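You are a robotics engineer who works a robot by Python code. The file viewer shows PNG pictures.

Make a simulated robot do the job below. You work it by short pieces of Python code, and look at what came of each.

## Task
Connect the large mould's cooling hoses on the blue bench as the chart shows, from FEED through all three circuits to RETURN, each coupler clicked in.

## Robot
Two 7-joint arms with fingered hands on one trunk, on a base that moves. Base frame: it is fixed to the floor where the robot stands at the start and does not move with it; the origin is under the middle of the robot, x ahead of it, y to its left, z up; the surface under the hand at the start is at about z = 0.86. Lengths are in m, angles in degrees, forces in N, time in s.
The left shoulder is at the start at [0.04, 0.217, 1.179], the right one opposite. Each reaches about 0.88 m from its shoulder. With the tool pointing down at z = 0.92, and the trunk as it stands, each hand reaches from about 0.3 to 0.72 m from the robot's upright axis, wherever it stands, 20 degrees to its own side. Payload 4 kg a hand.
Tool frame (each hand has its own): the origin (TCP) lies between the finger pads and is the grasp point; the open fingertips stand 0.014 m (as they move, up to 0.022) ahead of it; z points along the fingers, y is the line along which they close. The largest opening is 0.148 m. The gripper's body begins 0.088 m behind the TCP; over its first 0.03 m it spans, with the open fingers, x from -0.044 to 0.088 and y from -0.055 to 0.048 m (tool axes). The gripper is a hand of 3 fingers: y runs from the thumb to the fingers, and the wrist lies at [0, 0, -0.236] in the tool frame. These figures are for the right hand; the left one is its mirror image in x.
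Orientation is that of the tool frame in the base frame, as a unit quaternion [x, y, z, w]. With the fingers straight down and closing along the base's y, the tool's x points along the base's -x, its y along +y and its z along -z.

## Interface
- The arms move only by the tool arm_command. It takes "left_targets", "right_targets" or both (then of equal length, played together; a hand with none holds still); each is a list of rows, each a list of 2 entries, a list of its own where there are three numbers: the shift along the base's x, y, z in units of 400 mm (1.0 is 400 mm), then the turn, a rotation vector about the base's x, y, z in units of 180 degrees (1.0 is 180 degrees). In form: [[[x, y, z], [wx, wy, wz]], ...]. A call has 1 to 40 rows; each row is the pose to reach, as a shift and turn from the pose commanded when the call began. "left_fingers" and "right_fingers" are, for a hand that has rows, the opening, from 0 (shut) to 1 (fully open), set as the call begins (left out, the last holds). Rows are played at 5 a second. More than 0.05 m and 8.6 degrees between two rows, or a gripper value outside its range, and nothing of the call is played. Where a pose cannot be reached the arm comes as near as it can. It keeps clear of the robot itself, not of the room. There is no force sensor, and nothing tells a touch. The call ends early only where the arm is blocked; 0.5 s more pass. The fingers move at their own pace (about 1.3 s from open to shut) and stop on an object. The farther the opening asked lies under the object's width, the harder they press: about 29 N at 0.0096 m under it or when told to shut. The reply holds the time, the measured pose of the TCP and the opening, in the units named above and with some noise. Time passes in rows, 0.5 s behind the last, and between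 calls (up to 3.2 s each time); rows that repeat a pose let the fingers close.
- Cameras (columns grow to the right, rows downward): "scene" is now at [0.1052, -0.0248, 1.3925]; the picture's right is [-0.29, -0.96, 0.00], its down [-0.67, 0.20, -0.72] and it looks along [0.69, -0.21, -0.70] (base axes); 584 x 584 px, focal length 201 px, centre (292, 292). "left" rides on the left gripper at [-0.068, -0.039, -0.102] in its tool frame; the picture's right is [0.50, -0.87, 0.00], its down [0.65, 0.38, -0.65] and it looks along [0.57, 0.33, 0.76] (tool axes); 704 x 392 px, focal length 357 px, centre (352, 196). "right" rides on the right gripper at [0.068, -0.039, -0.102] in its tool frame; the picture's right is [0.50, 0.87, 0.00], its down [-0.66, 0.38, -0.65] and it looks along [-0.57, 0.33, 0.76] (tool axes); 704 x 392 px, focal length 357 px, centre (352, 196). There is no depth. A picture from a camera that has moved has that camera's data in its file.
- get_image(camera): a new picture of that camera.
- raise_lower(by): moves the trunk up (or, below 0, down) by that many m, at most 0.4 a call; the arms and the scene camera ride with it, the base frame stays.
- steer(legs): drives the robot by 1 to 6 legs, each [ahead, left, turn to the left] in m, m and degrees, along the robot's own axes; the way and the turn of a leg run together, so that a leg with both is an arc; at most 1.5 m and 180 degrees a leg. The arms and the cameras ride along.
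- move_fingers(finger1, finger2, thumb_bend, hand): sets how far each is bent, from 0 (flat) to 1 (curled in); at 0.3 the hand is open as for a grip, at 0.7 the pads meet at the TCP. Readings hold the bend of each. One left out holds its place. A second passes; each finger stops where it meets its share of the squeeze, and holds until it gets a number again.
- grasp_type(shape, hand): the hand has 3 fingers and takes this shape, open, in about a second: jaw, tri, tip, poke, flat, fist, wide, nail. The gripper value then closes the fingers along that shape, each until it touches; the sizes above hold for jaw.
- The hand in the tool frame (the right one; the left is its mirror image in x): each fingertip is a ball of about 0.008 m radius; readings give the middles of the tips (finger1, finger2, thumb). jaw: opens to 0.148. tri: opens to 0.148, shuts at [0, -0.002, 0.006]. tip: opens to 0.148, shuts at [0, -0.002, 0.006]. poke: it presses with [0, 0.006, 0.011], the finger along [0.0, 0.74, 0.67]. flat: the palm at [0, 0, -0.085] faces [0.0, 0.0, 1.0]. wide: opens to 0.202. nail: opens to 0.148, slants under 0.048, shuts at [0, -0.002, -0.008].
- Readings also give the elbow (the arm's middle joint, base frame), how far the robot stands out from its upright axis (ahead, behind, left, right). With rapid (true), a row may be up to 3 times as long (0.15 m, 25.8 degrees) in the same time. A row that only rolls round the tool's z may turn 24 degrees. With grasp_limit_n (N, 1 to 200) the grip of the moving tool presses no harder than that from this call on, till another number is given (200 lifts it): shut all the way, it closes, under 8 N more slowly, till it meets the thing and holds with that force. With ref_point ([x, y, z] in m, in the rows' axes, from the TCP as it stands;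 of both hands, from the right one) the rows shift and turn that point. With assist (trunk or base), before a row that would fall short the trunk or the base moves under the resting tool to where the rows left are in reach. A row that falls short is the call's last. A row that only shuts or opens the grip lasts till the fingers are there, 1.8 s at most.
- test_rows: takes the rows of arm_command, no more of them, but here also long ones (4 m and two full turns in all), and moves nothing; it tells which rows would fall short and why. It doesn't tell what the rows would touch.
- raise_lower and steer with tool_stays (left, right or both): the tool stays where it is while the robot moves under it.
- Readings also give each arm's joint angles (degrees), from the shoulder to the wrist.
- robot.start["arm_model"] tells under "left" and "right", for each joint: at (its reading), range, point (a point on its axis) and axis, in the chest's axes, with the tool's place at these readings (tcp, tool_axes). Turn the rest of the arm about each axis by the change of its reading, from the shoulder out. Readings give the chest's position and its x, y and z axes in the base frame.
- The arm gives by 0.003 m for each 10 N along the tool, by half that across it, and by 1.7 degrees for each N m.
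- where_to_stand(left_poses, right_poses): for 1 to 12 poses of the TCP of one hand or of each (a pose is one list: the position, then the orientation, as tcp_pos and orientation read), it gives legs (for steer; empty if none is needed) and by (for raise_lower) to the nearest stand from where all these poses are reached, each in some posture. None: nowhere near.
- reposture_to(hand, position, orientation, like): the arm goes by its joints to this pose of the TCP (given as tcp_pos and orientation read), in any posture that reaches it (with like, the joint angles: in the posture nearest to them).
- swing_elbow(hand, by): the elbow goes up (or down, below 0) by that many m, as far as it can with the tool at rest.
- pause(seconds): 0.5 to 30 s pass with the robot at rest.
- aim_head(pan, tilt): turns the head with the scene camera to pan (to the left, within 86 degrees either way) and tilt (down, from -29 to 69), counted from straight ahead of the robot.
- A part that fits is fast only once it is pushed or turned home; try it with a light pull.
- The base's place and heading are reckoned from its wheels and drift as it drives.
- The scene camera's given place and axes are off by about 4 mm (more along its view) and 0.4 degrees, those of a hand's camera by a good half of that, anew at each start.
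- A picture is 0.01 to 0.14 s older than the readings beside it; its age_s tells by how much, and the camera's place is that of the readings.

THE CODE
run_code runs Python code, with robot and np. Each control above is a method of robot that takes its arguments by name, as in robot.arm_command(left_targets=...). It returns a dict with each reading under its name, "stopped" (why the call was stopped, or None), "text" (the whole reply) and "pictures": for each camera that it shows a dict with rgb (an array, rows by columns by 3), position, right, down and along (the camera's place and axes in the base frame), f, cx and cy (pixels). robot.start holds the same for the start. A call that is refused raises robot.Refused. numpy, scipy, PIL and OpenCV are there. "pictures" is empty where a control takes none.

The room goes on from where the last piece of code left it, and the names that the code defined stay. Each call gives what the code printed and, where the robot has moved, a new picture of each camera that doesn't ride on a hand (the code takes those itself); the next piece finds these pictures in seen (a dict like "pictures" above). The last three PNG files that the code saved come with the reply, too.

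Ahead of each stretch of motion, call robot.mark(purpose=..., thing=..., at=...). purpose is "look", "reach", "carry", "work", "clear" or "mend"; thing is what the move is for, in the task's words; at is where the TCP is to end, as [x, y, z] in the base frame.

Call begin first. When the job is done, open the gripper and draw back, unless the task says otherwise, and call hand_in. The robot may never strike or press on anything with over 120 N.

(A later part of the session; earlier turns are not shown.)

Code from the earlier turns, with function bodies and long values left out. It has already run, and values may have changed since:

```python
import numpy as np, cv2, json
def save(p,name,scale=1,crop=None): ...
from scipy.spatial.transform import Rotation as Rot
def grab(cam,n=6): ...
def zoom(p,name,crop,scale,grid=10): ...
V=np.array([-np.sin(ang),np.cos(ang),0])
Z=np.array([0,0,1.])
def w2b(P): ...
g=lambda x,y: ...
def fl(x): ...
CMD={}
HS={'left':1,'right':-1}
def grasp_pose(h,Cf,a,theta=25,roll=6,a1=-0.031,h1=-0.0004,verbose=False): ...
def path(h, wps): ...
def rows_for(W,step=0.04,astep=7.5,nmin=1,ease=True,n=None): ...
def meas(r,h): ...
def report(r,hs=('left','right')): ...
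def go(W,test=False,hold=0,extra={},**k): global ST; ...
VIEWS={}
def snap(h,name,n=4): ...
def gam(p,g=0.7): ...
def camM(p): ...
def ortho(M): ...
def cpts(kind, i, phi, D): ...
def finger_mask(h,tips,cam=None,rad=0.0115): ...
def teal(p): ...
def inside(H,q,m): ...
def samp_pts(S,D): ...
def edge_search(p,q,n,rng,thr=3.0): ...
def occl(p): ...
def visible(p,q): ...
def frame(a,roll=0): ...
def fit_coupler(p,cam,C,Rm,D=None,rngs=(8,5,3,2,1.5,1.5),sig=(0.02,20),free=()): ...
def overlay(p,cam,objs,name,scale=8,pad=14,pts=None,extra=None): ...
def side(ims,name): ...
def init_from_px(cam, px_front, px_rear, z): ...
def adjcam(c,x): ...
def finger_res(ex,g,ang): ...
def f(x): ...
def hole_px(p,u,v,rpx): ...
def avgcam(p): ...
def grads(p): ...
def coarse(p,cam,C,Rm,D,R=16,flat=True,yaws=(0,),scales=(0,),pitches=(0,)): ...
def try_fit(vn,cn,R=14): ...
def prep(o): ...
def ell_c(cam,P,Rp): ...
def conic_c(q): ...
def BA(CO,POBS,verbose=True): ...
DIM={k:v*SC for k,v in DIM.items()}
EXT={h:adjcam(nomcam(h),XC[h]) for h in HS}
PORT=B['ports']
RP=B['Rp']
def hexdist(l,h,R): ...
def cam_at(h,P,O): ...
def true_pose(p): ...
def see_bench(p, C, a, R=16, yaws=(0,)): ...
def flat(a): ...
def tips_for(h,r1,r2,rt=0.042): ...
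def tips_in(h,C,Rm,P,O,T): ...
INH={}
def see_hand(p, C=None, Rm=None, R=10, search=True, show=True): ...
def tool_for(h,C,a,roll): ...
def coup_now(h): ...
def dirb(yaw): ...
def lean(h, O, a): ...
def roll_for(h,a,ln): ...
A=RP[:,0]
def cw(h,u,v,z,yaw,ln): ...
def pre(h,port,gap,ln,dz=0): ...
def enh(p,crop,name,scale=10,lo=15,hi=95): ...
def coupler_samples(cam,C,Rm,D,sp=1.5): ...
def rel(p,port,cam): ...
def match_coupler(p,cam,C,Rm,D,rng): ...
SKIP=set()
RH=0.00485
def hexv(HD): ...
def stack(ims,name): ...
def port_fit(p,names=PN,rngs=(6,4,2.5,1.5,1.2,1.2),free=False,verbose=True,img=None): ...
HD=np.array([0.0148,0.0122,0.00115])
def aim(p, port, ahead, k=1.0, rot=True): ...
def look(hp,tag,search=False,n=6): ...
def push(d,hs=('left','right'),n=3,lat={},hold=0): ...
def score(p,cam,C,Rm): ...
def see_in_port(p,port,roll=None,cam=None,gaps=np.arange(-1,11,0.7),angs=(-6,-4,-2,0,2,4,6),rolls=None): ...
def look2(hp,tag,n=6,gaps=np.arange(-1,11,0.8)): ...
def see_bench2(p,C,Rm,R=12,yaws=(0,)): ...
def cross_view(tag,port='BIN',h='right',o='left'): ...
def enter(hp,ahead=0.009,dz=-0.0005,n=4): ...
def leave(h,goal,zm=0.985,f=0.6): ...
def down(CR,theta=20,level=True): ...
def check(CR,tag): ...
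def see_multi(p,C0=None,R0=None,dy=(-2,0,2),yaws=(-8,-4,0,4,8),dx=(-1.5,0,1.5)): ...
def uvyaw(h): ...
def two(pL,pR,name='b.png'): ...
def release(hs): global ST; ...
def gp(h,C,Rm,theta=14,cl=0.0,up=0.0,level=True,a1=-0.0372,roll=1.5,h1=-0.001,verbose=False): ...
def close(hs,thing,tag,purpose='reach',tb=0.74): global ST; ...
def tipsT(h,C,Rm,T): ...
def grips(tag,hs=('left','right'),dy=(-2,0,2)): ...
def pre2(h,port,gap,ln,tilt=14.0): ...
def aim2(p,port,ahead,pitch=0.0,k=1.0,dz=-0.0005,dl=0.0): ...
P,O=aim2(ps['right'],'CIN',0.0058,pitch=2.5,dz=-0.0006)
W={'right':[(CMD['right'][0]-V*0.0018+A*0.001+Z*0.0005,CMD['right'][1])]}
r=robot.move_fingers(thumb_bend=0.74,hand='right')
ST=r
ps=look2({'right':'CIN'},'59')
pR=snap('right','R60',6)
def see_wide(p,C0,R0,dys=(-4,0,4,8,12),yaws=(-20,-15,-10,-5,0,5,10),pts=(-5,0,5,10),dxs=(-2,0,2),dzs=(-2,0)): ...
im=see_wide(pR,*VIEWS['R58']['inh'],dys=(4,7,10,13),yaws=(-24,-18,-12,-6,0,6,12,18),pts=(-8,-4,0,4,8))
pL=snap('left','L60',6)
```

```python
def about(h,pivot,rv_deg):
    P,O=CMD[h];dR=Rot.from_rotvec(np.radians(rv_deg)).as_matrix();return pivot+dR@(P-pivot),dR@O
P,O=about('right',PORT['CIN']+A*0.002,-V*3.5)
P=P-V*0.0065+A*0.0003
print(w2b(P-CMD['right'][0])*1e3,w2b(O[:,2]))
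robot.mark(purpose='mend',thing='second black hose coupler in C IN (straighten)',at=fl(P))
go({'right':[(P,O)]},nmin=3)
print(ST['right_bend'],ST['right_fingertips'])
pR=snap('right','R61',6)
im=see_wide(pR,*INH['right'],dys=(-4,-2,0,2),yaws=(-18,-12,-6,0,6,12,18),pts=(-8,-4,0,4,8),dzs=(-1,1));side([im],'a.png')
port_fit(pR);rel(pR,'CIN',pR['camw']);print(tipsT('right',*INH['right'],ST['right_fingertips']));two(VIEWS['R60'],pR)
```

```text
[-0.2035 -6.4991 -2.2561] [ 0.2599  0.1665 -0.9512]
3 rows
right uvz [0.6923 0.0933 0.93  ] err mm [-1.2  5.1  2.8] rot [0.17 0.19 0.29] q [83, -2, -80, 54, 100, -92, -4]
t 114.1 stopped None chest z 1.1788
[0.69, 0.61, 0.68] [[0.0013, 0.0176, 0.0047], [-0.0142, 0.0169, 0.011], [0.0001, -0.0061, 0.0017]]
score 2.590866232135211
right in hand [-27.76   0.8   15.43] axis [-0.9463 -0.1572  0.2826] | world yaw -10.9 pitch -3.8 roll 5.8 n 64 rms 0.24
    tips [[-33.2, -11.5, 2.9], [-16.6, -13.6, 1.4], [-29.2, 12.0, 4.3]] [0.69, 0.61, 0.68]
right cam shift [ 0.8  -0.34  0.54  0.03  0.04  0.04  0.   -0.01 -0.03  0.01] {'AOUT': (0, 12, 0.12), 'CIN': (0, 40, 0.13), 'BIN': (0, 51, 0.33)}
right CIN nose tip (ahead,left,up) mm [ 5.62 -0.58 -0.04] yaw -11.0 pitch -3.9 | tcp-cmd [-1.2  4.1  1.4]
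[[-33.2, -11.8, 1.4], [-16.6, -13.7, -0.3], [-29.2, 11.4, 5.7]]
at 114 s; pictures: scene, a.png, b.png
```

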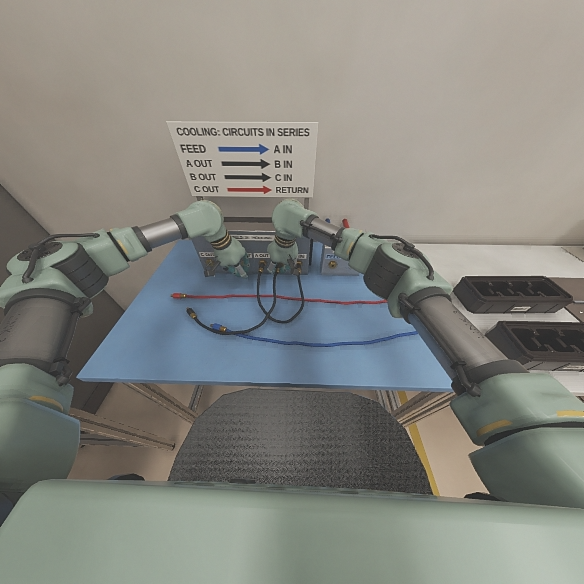

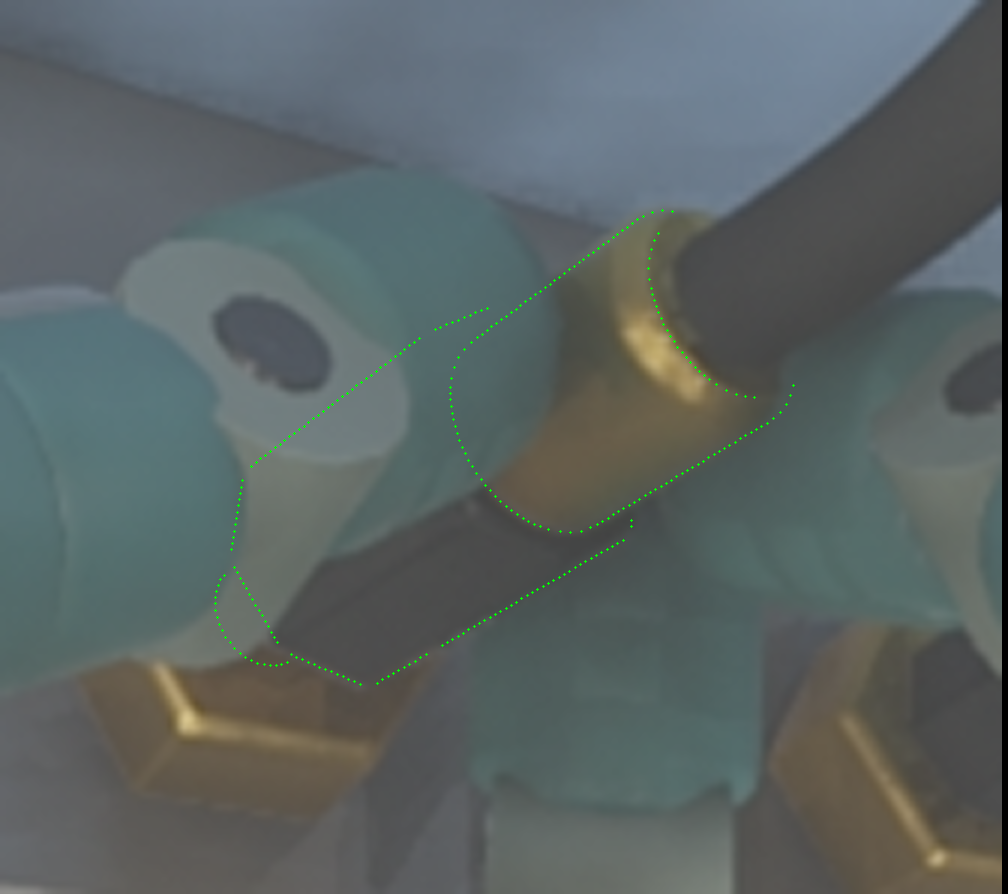

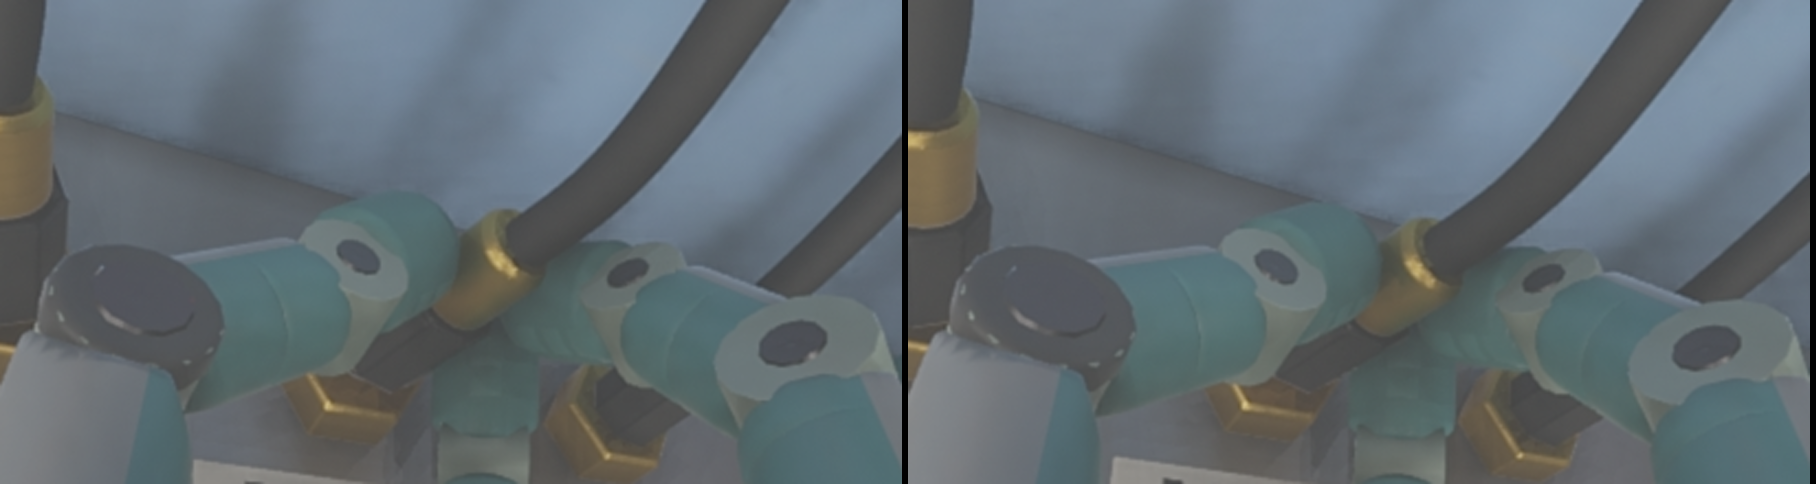

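```python
P,O=CMD['right'];P=P-V*0.005
robot.mark(purpose='mend',thing='second black hose coupler in C IN (straighten)',at=fl(P))
go({'right':[(P,O)]},nmin=3)
print(ST['right_bend'],ST['right_fingertips'])
pR=snap('right','R62',6)
im=see_wide(pR,*INH['right'],dys=(-4,-2,0,2),yaws=(-18,-12,-6,0,6,12,18),pts=(-8,-4,0,4,8),dzs=(-1,1));side([im],'a.png')
port_fit(pR);rel(pR,'CIN',pR['camw']);print(tipsT('right',*INH['right'],ST['right_fingertips']));two(VIEWS['R61'],pR)
pS=grab('scene',8);zoom(pS,'c.png',(240,225,330,300),12)
```

```text
3 rows
right uvz [0.6921 0.0894 0.9283] err mm [-1.4  6.2  1.1] rot [0.13 0.18 0.53] q [83, -1, -80, 54, 100, -92, -4]
t 115.0 stopped None chest z 1.1788
[0.67, 0.61, 0.69] [[0.0033, 0.019, 0.0049], [-0.0139, 0.0197, 0.0102], [-0.0003, -0.0026, 0.0011]]
score 2.5992956978331443
right in hand [-26.57   2.61  14.63] axis [-0.9655 -0.1277  0.2268] | world yaw -9.7 pitch -0.2 roll 7.1 n 76 rms 0.39
    tips [[-33.1, -12.1, 3.4], [-15.4, -15.1, 2.4], [-27.8, 9.3, 6.6]] [0.67, 0.61, 0.69]
right cam shift [ 1.45  0.26  0.8  -0.02  0.06  0.03 -0.   -0.01 -0.03  0.01] {'AOUT': (0, 13, 0.11), 'CIN': (0, 35, 0.1), 'BIN': (0, 48, 0.26)}
right CIN nose tip (ahead,left,up) mm [ 4.3  -1.39  0.33] yaw -9.8 pitch -0.2 | tcp-cmd [-1.3  6.2  0.2]
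[[-33.1, -12.3, 2.3], [-15.4, -15.3, 1.0], [-27.8, 8.6, 7.4]]
at 115 s; pictures: scene, a.png, b.png, c.png
```

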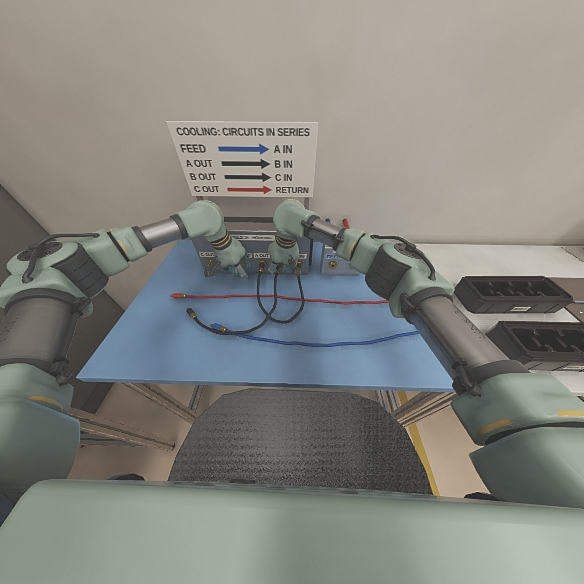

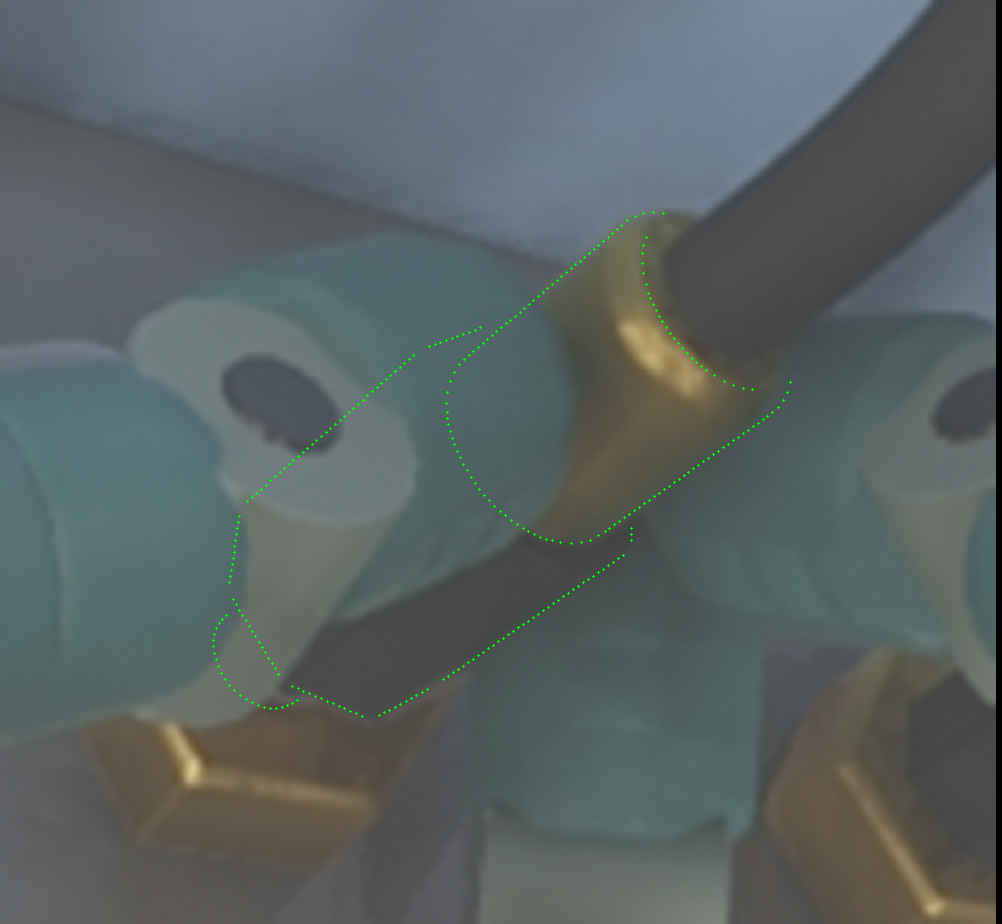

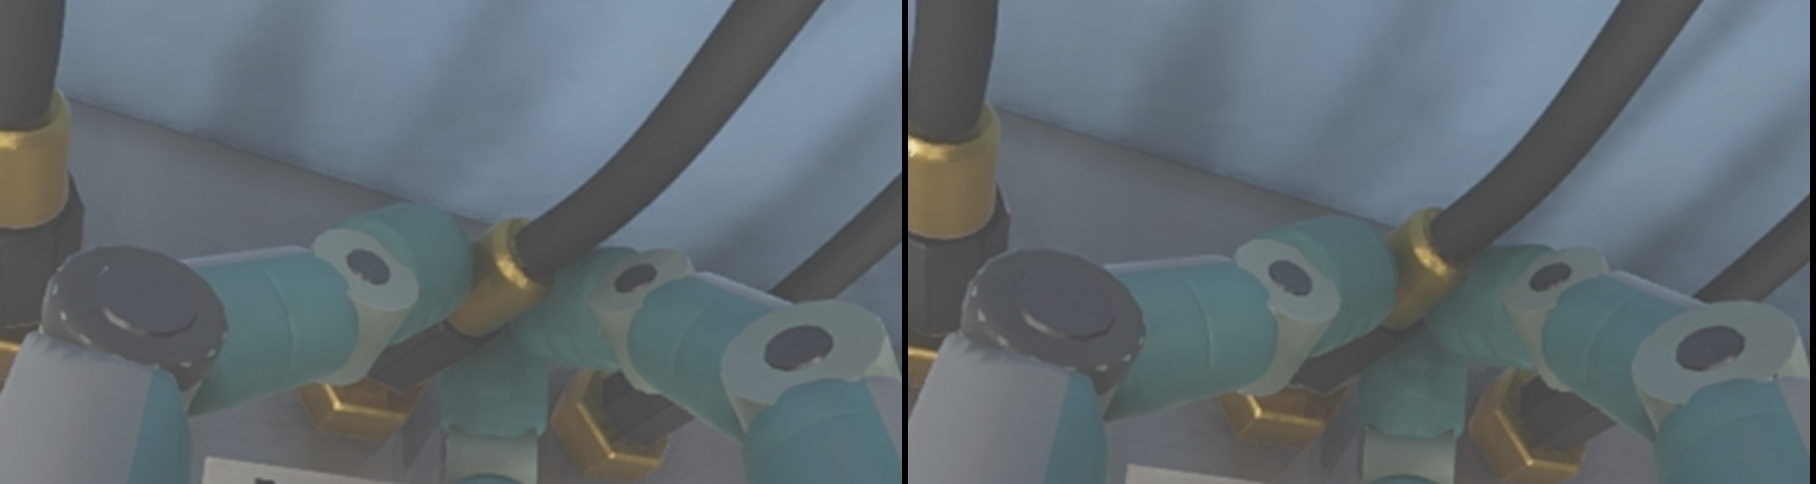

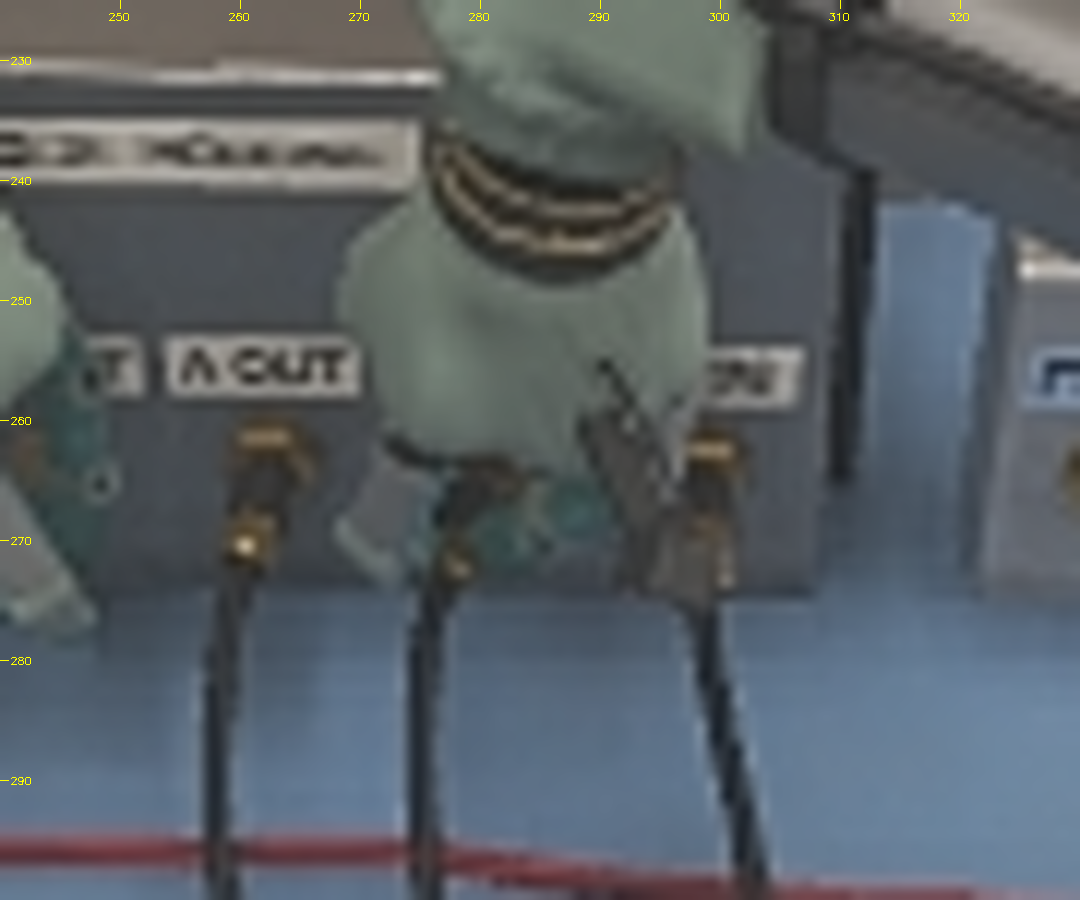

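```python
P,O=CMD['right'];P=P+V*0.018;O=Rot.from_euler('z',-6,degrees=True).as_matrix()@O
robot.mark(purpose='mend',thing='second black hose coupler in C IN (grip deeper)',at=fl(P))
go({'right':[(P,O)]},nmin=4,extra={'grasp_limit_n':5})
print(ST['right_bend'],ST['right_fingertips'])
pR=snap('right','R63',6)
im=see_wide(pR,*VIEWS['R58']['inh'],dys=(-6,-3,0,3,6),yaws=(-18,-12,-6,0,6,12),pts=(-8,-4,0,4,8),dzs=(-3,-1,1));side([im],'a.png')
port_fit(pR);rel(pR,'CIN',pR['camw']);print(tipsT('right',*INH['right'],ST['right_fingertips']));two(VIEWS['R62'],pR)
```

```text
4 rows
right uvz [0.6922 0.0983 0.9283] err mm [-1.3 -2.9  1.1] rot [-0.32  0.11  0.07] q [84, -4, -82, 52, 99, -92, 3]
t 116.5 stopped None chest z 1.1788
[0.7, 0.62, 0.67] [[0.0013, 0.0152, 0.005], [-0.0143, 0.0154, 0.0102], [0.0, -0.0078, 0.0035]]
score 2.7063344618820286
right in hand [-29.19   2.06  18.59] axis [-0.9808 -0.0155  0.1943] | world yaw -10.0 pitch 3.1 roll 16.9 n 88 rms 0.34
    tips [[-32.7, -13.4, 5.9], [-16.4, -13.6, 3.8], [-31.4, 9.3, 10.2]] [0.7, 0.62, 0.67]
right cam shift [-1.43 -0.18  0.01  0.04 -0.06 -0.09  0.    0.    0.   -0.  ] {'AOUT': (0, 13, 0.05), 'CIN': (0, 42, 0.13), 'BIN': (0, 36, 0.15)}
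right CIN nose tip (ahead,left,up) mm [ 8.57  2.04 -2.24] yaw -10.2 pitch 3.1 | tcp-cmd [-0.6 -4.4  0.2]
[[-32.7, -12.7, 7.4], [-16.4, -13.1, 5.3], [-31.4, 10.3, 9.2]]
at 116 s; pictures: scene, a.png, b.png
```

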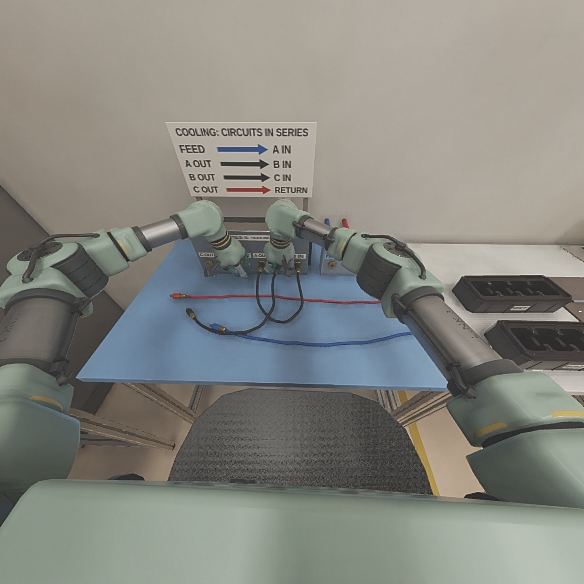

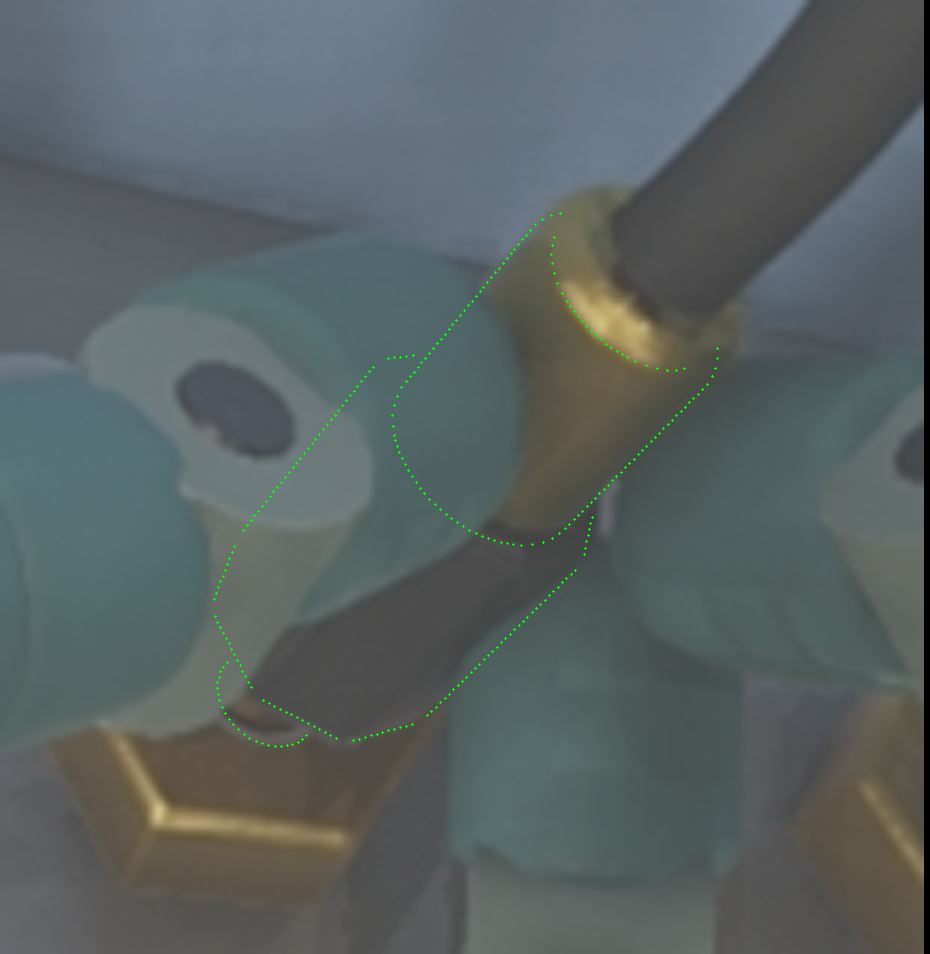

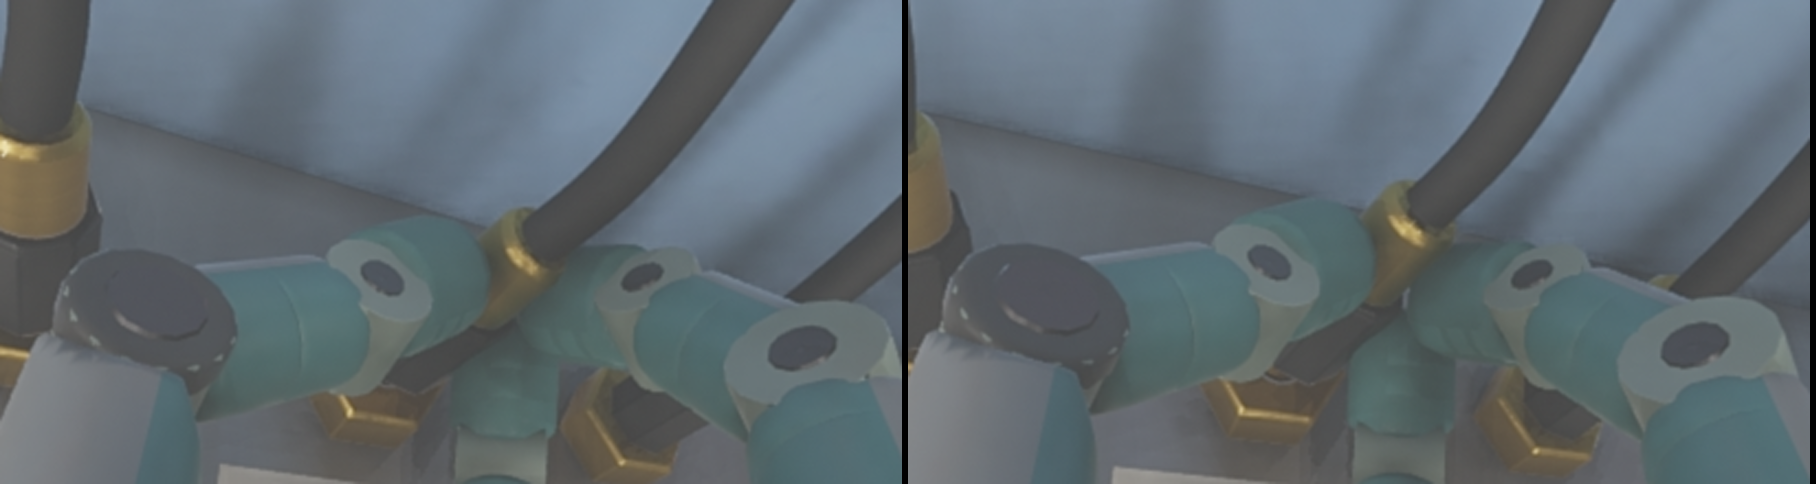

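```python
pR=snap('right','R64',8);pR['inh']=INH['right'];port_fit(pR)
def see_in_port2(p,port,gaps,yaws,pts,rolls):
    h=p['cam'];cam=p['camw'];M=camM(cam)@camM(EXT[h]).T;P=cam['position']-M@EXT[h]['position'];c=[]
    for g_ in gaps:
        for yw in yaws:
            for pt in pts:
              for ro in rolls:
                Rm=RP@Rot.from_euler('ZYX',[yw,-pt,ro],degrees=True).as_matrix();C=PORT[port]-Rm[:,0]*g_*1e-3;c.append((score(p,cam,C,Rm),C,Rm))
    c.sort(key=lambda t:-t[0]);SKIP.add('no');out=[]
    for s_,C,Rm in c[:8]:
        C,Rm,D,I=fit_coupler(p,cam,C,Rm,rngs=(2,1.5,1.2),sig=([0.003,0.0005,0.0005],[5,5,5]));out.append((score(p,cam,C,Rm),C,Rm,I))
    SKIP.discard('no')
    for s_,C,Rm,I in sorted(out,key=lambda t:t[0])[-3:]:
        d=RP.T@(C-PORT[port])*1e3;ar=RP.T@Rm[:,0];m=d-ar*d[0]/ar[0]
        print(h,port,'front',d.round(2),'axis at mouth',m[1:].round(2),'yaw %.1f pitch %.1f roll %.1f'%(np.degrees(np.arctan2(ar[1],ar[0])),np.degrees(np.arcsin(ar[2])),np.degrees(np.arcsin(Rm[2,1]))),'score',round(s_,2),'rms',round(I['rms'],2),I['n'])
    INH[h]=p['inh']=(M.T@(C-P),M.T@Rm);p['cw']=(C,Rm)
    print('   in hand',(INH[h][0]*1e3).round(1),'tips',tipsT(h,*INH[h],ST[h+'_fingertips']),'tcp-cmd',(RP.T@(P-p['cmd'][0])*1e3).round(1))
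    return overlay(p,cam,[(C,Rm,DIM)],None,6,pad=35)
im=see_in_port2(pR,'CIN',np.arange(4,11,1),np.arange(-22,-3,2.5),np.arange(-3,14,2.5),(5,20));side([im],'a.png')
enh(pR,(270,110,440,260),'b.png',7,15,110);print(RH)
```

```text
right cam shift [-1.4  -0.18 -0.03  0.04 -0.07 -0.09  0.    0.    0.   -0.  ] {'AOUT': (0, 13, 0.08), 'CIN': (0, 41, 0.12), 'BIN': (0, 36, 0.14)}
right CIN front [-5.59  2.08 -0.64] axis at mouth [0.68 0.  ] yaw -14.0 pitch 6.4 roll 10.8 score 2.91 rms 0.3 90
right CIN front [-5.12  2.02 -0.76] axis at mouth [ 0.69 -0.11] yaw -14.5 pitch 7.0 roll 17.6 score 2.91 rms 0.32 88
right CIN front [-5.34  1.97 -0.63] axis at mouth [0.59 0.03] yaw -14.5 pitch 6.8 roll 18.5 score 2.92 rms 0.33 91
   in hand [-27.3   0.   15.4] tips [[-30.7, -12.9, 6.9], [-14.7, -14.3, 3.5], [-27.8, 9.9, 8.7]] tcp-cmd [-0.7 -4.4  0.2]
0.00485
at 116 s; pictures: a.png, b.png
```

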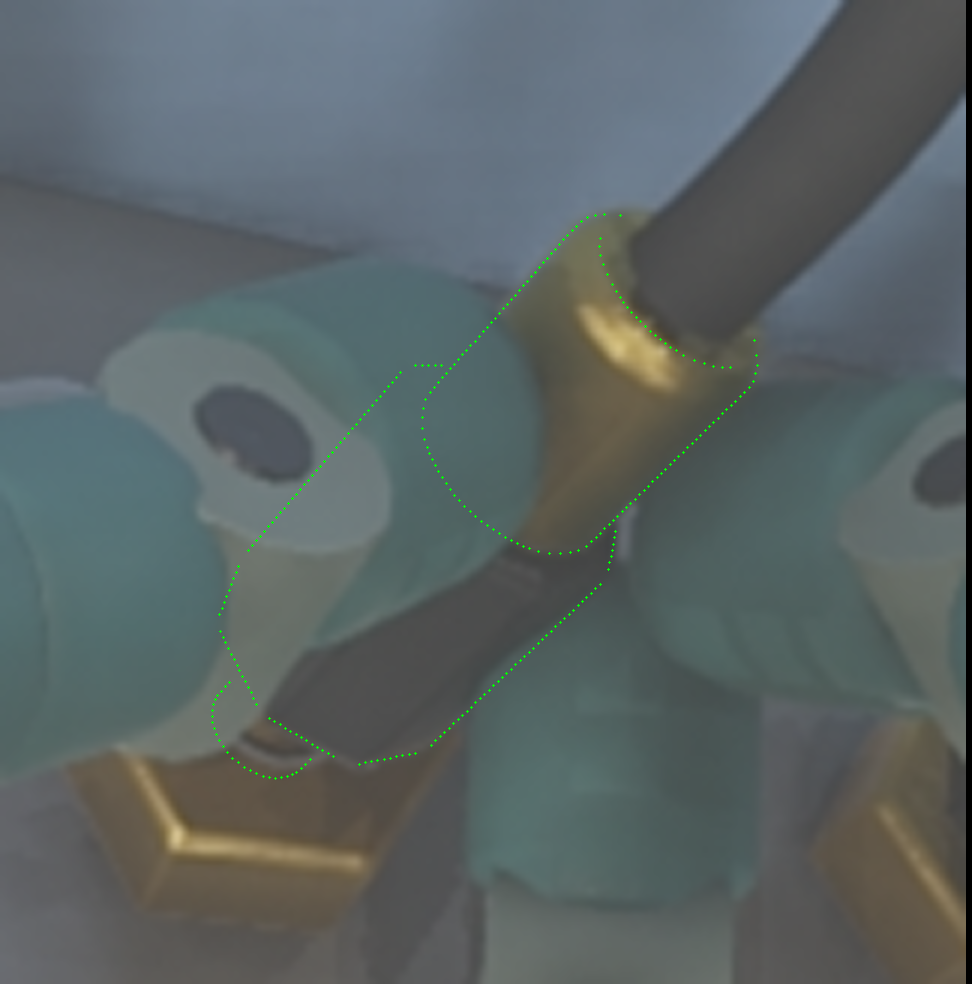

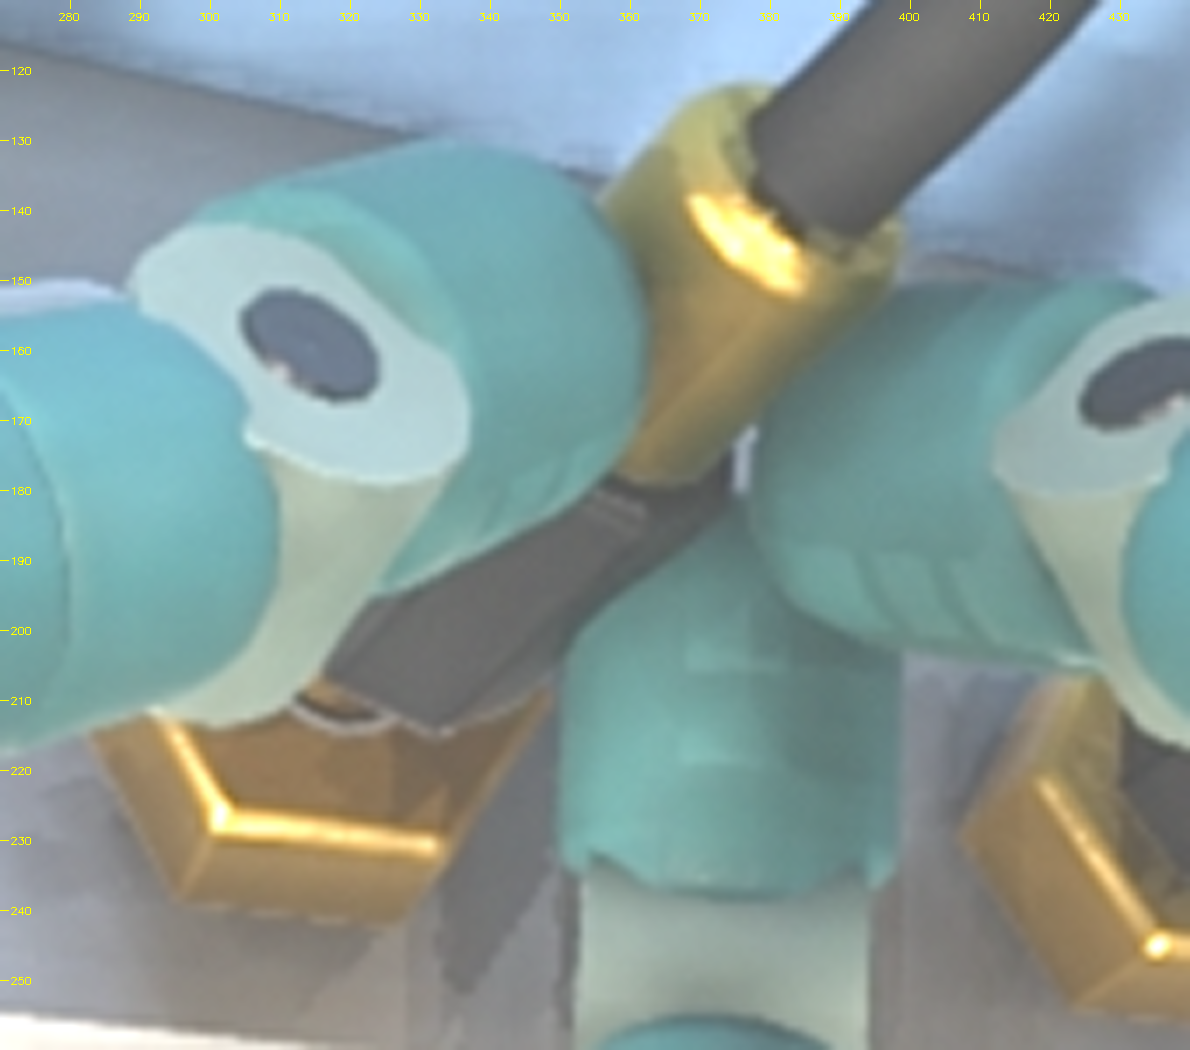

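```python
robot.mark(purpose='mend',thing='second black hose coupler in C IN (grip deeper)',at=fl(CMD['right'][0]))
release(['right'])
pR=snap('right','R65',6);save(pR,'b.png',2)
```

```text
right [0.69, 0.65, 0.54] [[0.0086, 0.0053, 0.0059], [-0.0123, 0.0089, 0.0092], [0.0008, -0.0369, 0.0056]] None
right uvz [0.693  0.1023 0.9265] err mm [-0.6  1.  -0.7] rot [0.04 0.03 0.  ] q [84, -4, -82, 52, 98, -92, 3]
t 118.9 stopped None chest z 1.1795
at 119 s; pictures: scene, b.png
```

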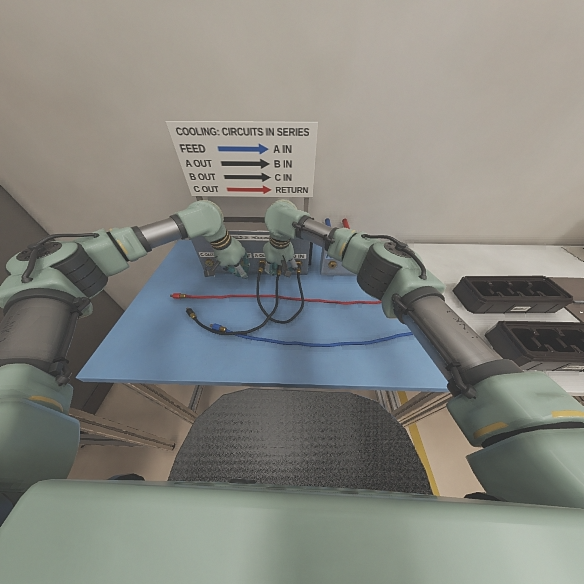

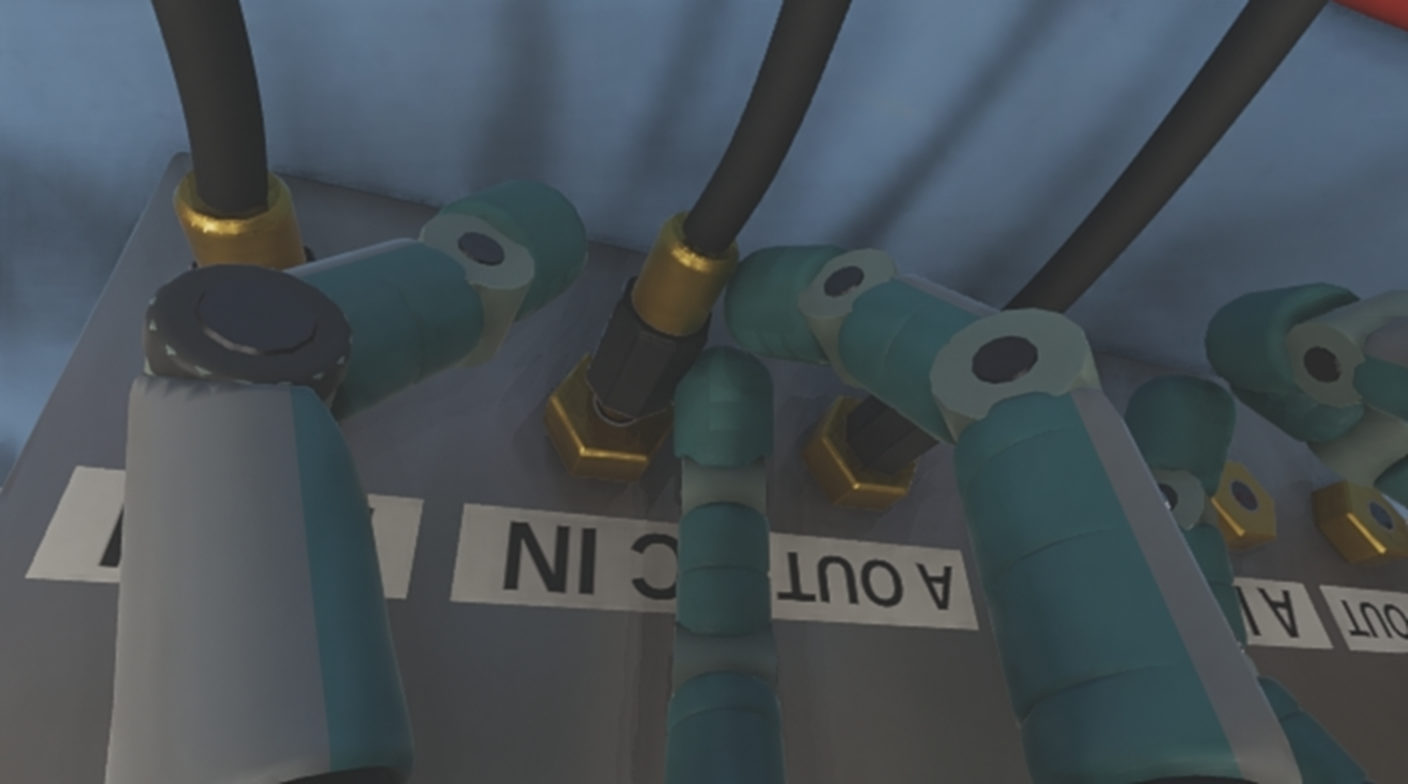

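```python
pR=snap('right','R66',8);pR['inh']=(np.array([-0.028,-0.006,0.015]),VIEWS['R58']['inh'][1]);port_fit(pR)
im=see_in_port2(pR,'CIN',np.arange(4,11,1),np.arange(-12,6,2.5),np.arange(-3,14,2.5),(5,20));side([im],'a.png')
print(w2b(pR['cw'][0]),w2b(PORT['CIN']),HD)
def joints(t):
    r=np.hypot(t[0],t[1]);e=np.array([t[0],t[1],0])/r
    pip=(np.interp(r,[0.012,0.041,0.082],[0.045,0.0605,0.067]),np.interp(r,[0.012,0.041,0.082],[-0.0405,-0.044,-0.049]))
    dip=(np.interp(r,[0.012,0.041,0.082],[0.0307,0.0497,0.0775]),np.interp(r,[0.012,0.041,0.082],[-0.0125,-0.0152,-0.0193]))
    return e*dip[0]+Z*dip[1],e*pip[0]+Z*pip[1]
for k in ('R58','R60','R62','R64','R66','L39','R30'):
    p=VIEWS[k];h=p['cam'];P,O=true_pose(p);t=np.array(p['st'][h+'_fingertips'][1]);r=np.hypot(*t[:2]);t2=np.array([HS[h]*0.866*r,0.5*r,t[2]])
    print(k,'pip before hex front mm',[round(float((PORT['CIN']-(P+O@j))@A*1e3),1) for j in joints(t2)])
pL=snap('left','L66',8);enh(pL,(130,150,400,392),'c.png',5,10,110)
enh(pR,(290,160,420,392),'b.png',5,15,110)
```

```text
right cam shift [ 0.06  0.46  0.9  -0.02  0.01 -0.03 -0.   -0.   -0.01  0.  ] {'AOUT': (0, 62, 0.1), 'CIN': (0, 65, 0.13)}
right CIN front [-7.05  0.5  -0.94] axis at mouth [0.12 0.06] yaw -3.0 pitch 8.1 roll 16.7 score 4.4 rms 0.3 171
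right CIN front [-6.75  0.31 -0.41] axis at mouth [-0.11  0.72] yaw -3.6 pitch 9.5 roll 16.6 score 4.4 rms 0.28 166
right CIN front [-6.68  0.34 -0.47] axis at mouth [-0.07  0.65] yaw -3.6 pitch 9.5 roll 16.3 score 4.41 rms 0.28 166
   in hand [-26.3  -6.4  13.2] tips [[-33.8, -15.8, 3.7], [-12.4, -16.9, 2.7], [-31.1, 27.0, 4.3]] tcp-cmd [ 0.5  0.3 -0.4]
[0.7217 0.0922 0.9197] [0.7284 0.0918 0.9201] [0.0148 0.0122 0.0011]
R58 pip before hex front mm [12.0, 5.0]
R60 pip before hex front mm [5.8, -0.1]
R62 pip before hex front mm [6.6, 2.8]
R64 pip before hex front mm [6.7, 2.6]
R66 pip before hex front mm [9.4, 4.6]
L39 pip before hex front mm [8.7, 6.1]
R30 pip before hex front mm [9.5, 7.9]
at 119 s; pictures: a.png, c.png, b.png
```

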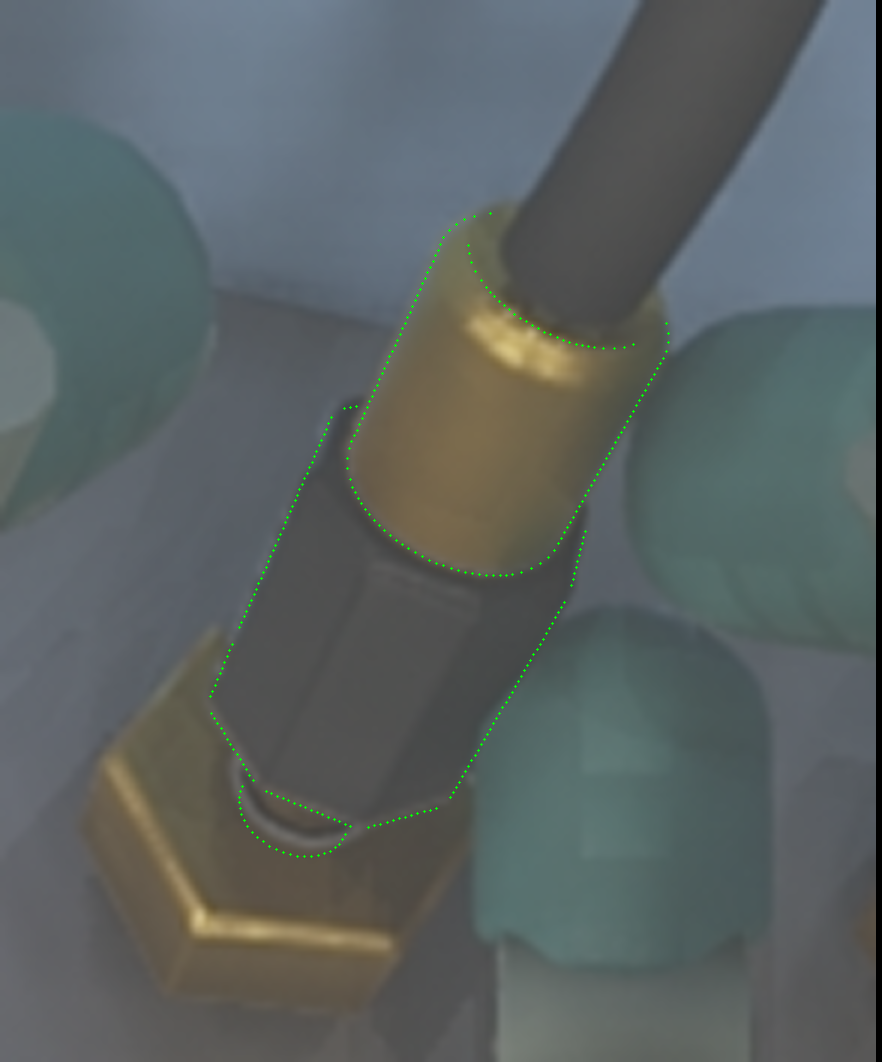

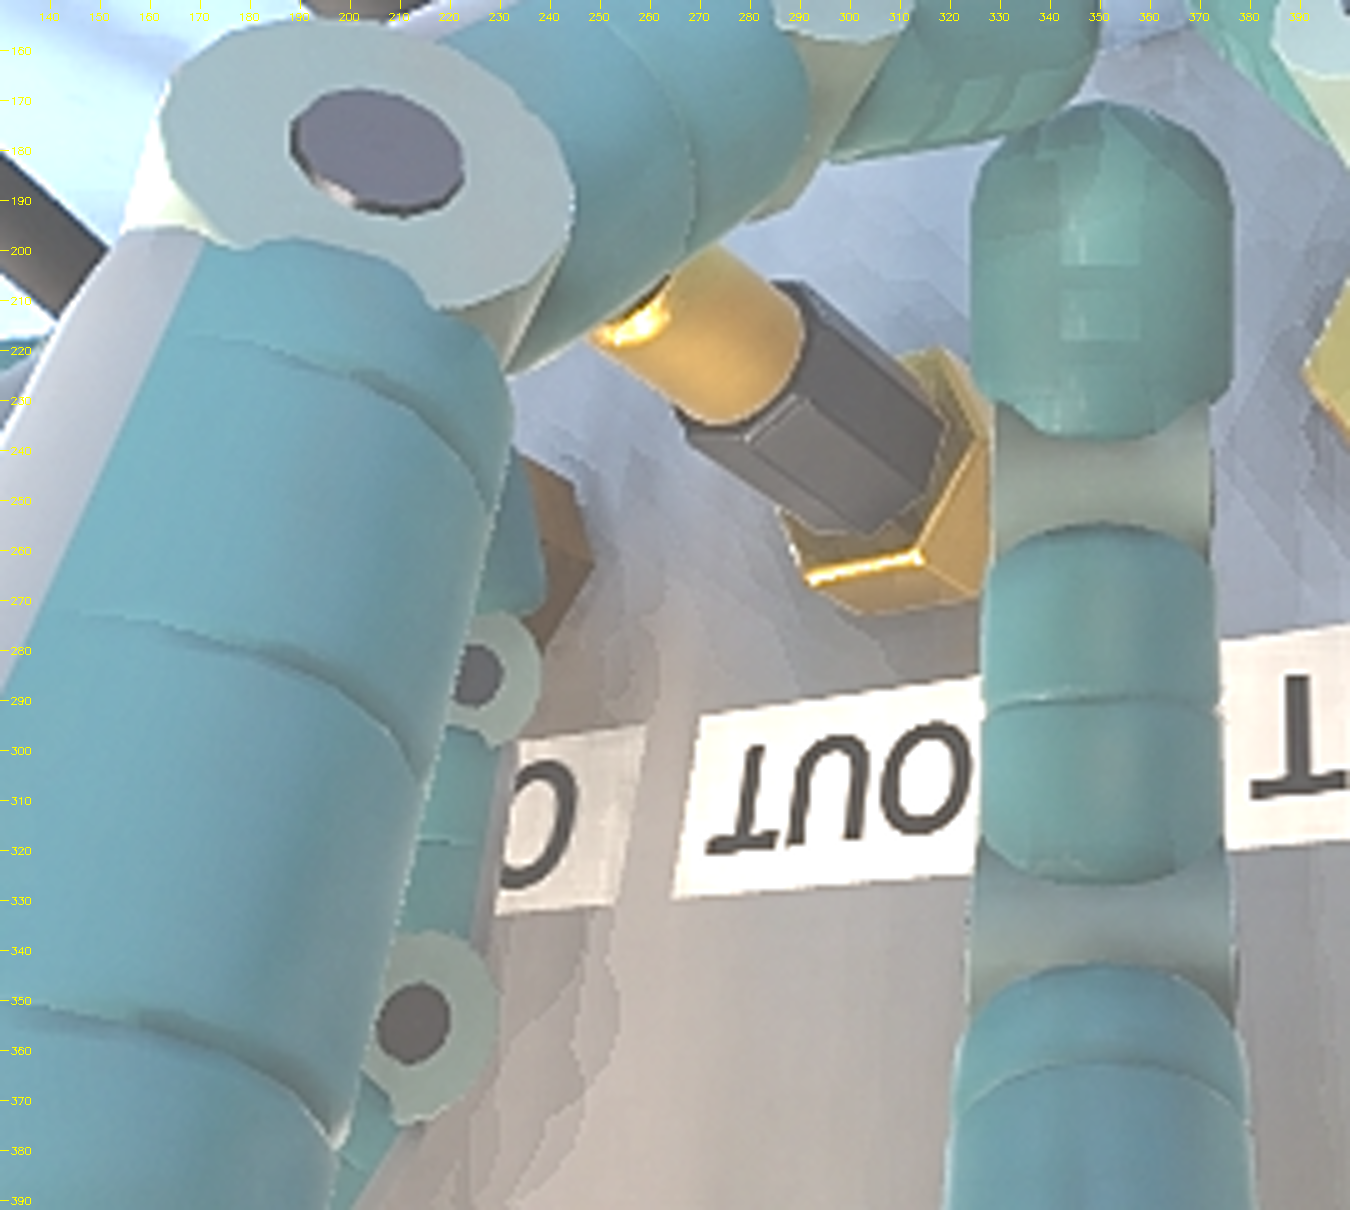

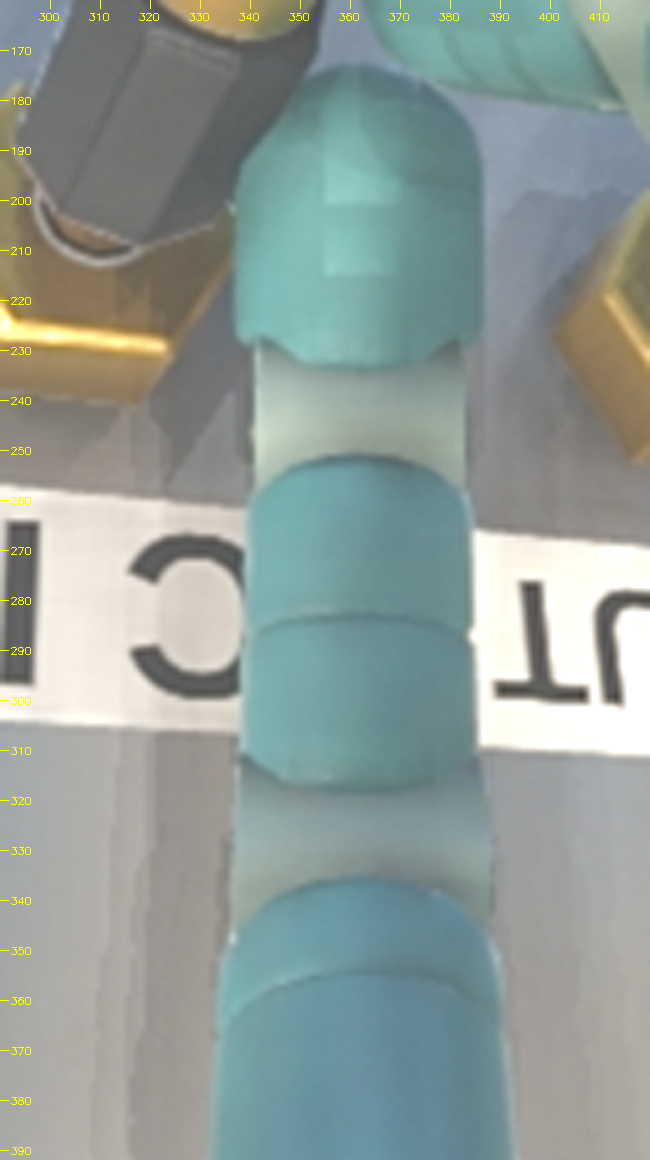

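```python
def hang_pose(port,gap,yaw,pitch):
    Rm=RP@Rot.from_euler('ZY',[yaw,-pitch],degrees=True).as_matrix();return PORT[port]-Rm[:,0]*gap+Z*0.0004,Rm
Cv,Rv=hang_pose('CIN',0.0068,0,9.5)
Pg,Og=gp('right',Cv,Rv,theta=17,roll=7,h1=-0.0035,a1=-0.038,level=False,verbose=True)
P0,O0=CMD['right'];Om=(Rot.from_matrix(Og@O0.T)**0.5).as_matrix()@O0
W={'right':[((P0+Pg)/2+V*0.0045+Z*0.0005,Om),(Pg+V*0.003,Og),(Pg,Og)]}
print([(w2b(w[0]-P0)*1e3).round(1) for w in W['right']],w2b(Og[:,2]))
robot.mark(purpose='mend',thing='second black hose coupler in C IN (grip deeper)',at=fl(Pg))
go(W,nmin=6)
print(ST['right_bend'],ST['right_fingertips'])
pR=snap('right','R67',8);pR['inh']=(Og.T@(Cv-Pg),Og.T@Rv);port_fit(pR)
im=see_in_port2(pR,'CIN',np.arange(4,11,1),np.arange(-8,8,2.5),np.arange(3,16,2.5),(5,20));side([im],'a.png');save(pR,'b.png',2)
```

```text
right psi -4.2 tips a,l,h mm [[-38.0, -14.9, -3.5], [-21.6, -17.1, 1.8], [-27.9, 27.7, -5.6]] thumb shut [-28.6  18.   -4.7]
[array([-2.3,  4.9, -4.1]), array([-4.5,  3.8, -9.3]), array([-4.5,  0.8, -9.3])] [ 0.4447  0.1179 -0.8879]
6 rows
right uvz [0.6893 0.1028 0.9172] err mm [ 0.3  0.8 -0.8] rot [-0.02  0.1  -0.08] q [82, 0, -86, 67, 85, -88, 1]
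t 120.6 stopped None chest z 1.1795
[0.69, 0.65, 0.53] [[0.0086, 0.0053, 0.0059], [-0.0123, 0.0089, 0.0092], [0.0001, -0.0385, 0.006]]
right cam shift [ 0.92  0.24 -0.06 -0.01 -0.31  0.07  0.    0.04 -0.01  0.  ] {'BOUT': (0, 40, 0.11), 'AOUT': (0, 21, 0.3), 'CIN': (0, 75, 0.16), 'BIN': (0, 7, 0.12)}
right CIN front [-7.35 -0.2  -0.41] axis at mouth [-0.63  0.71] yaw -3.3 pitch 8.6 roll 18.7 score 4.38 rms 0.24 165
right CIN front [-7.44 -0.23 -0.4 ] axis at mouth [-0.66  0.72] yaw -3.3 pitch 8.5 roll 19.2 score 4.4 rms 0.24 164
right CIN front [-7.45 -0.23 -0.41] axis at mouth [-0.66  0.71] yaw -3.3 pitch 8.5 roll 19.4 score 4.4 rms 0.24 165
   in hand [-28.5 -13.1  10.9] tips [[-38.8, -13.5, -7.0], [-18.5, -19.7, -4.0], [-25.4, 28.9, -2.9]] tcp-cmd [ 0.6  0.4 -0.3]
at 121 s; pictures: scene, a.png, b.png
```

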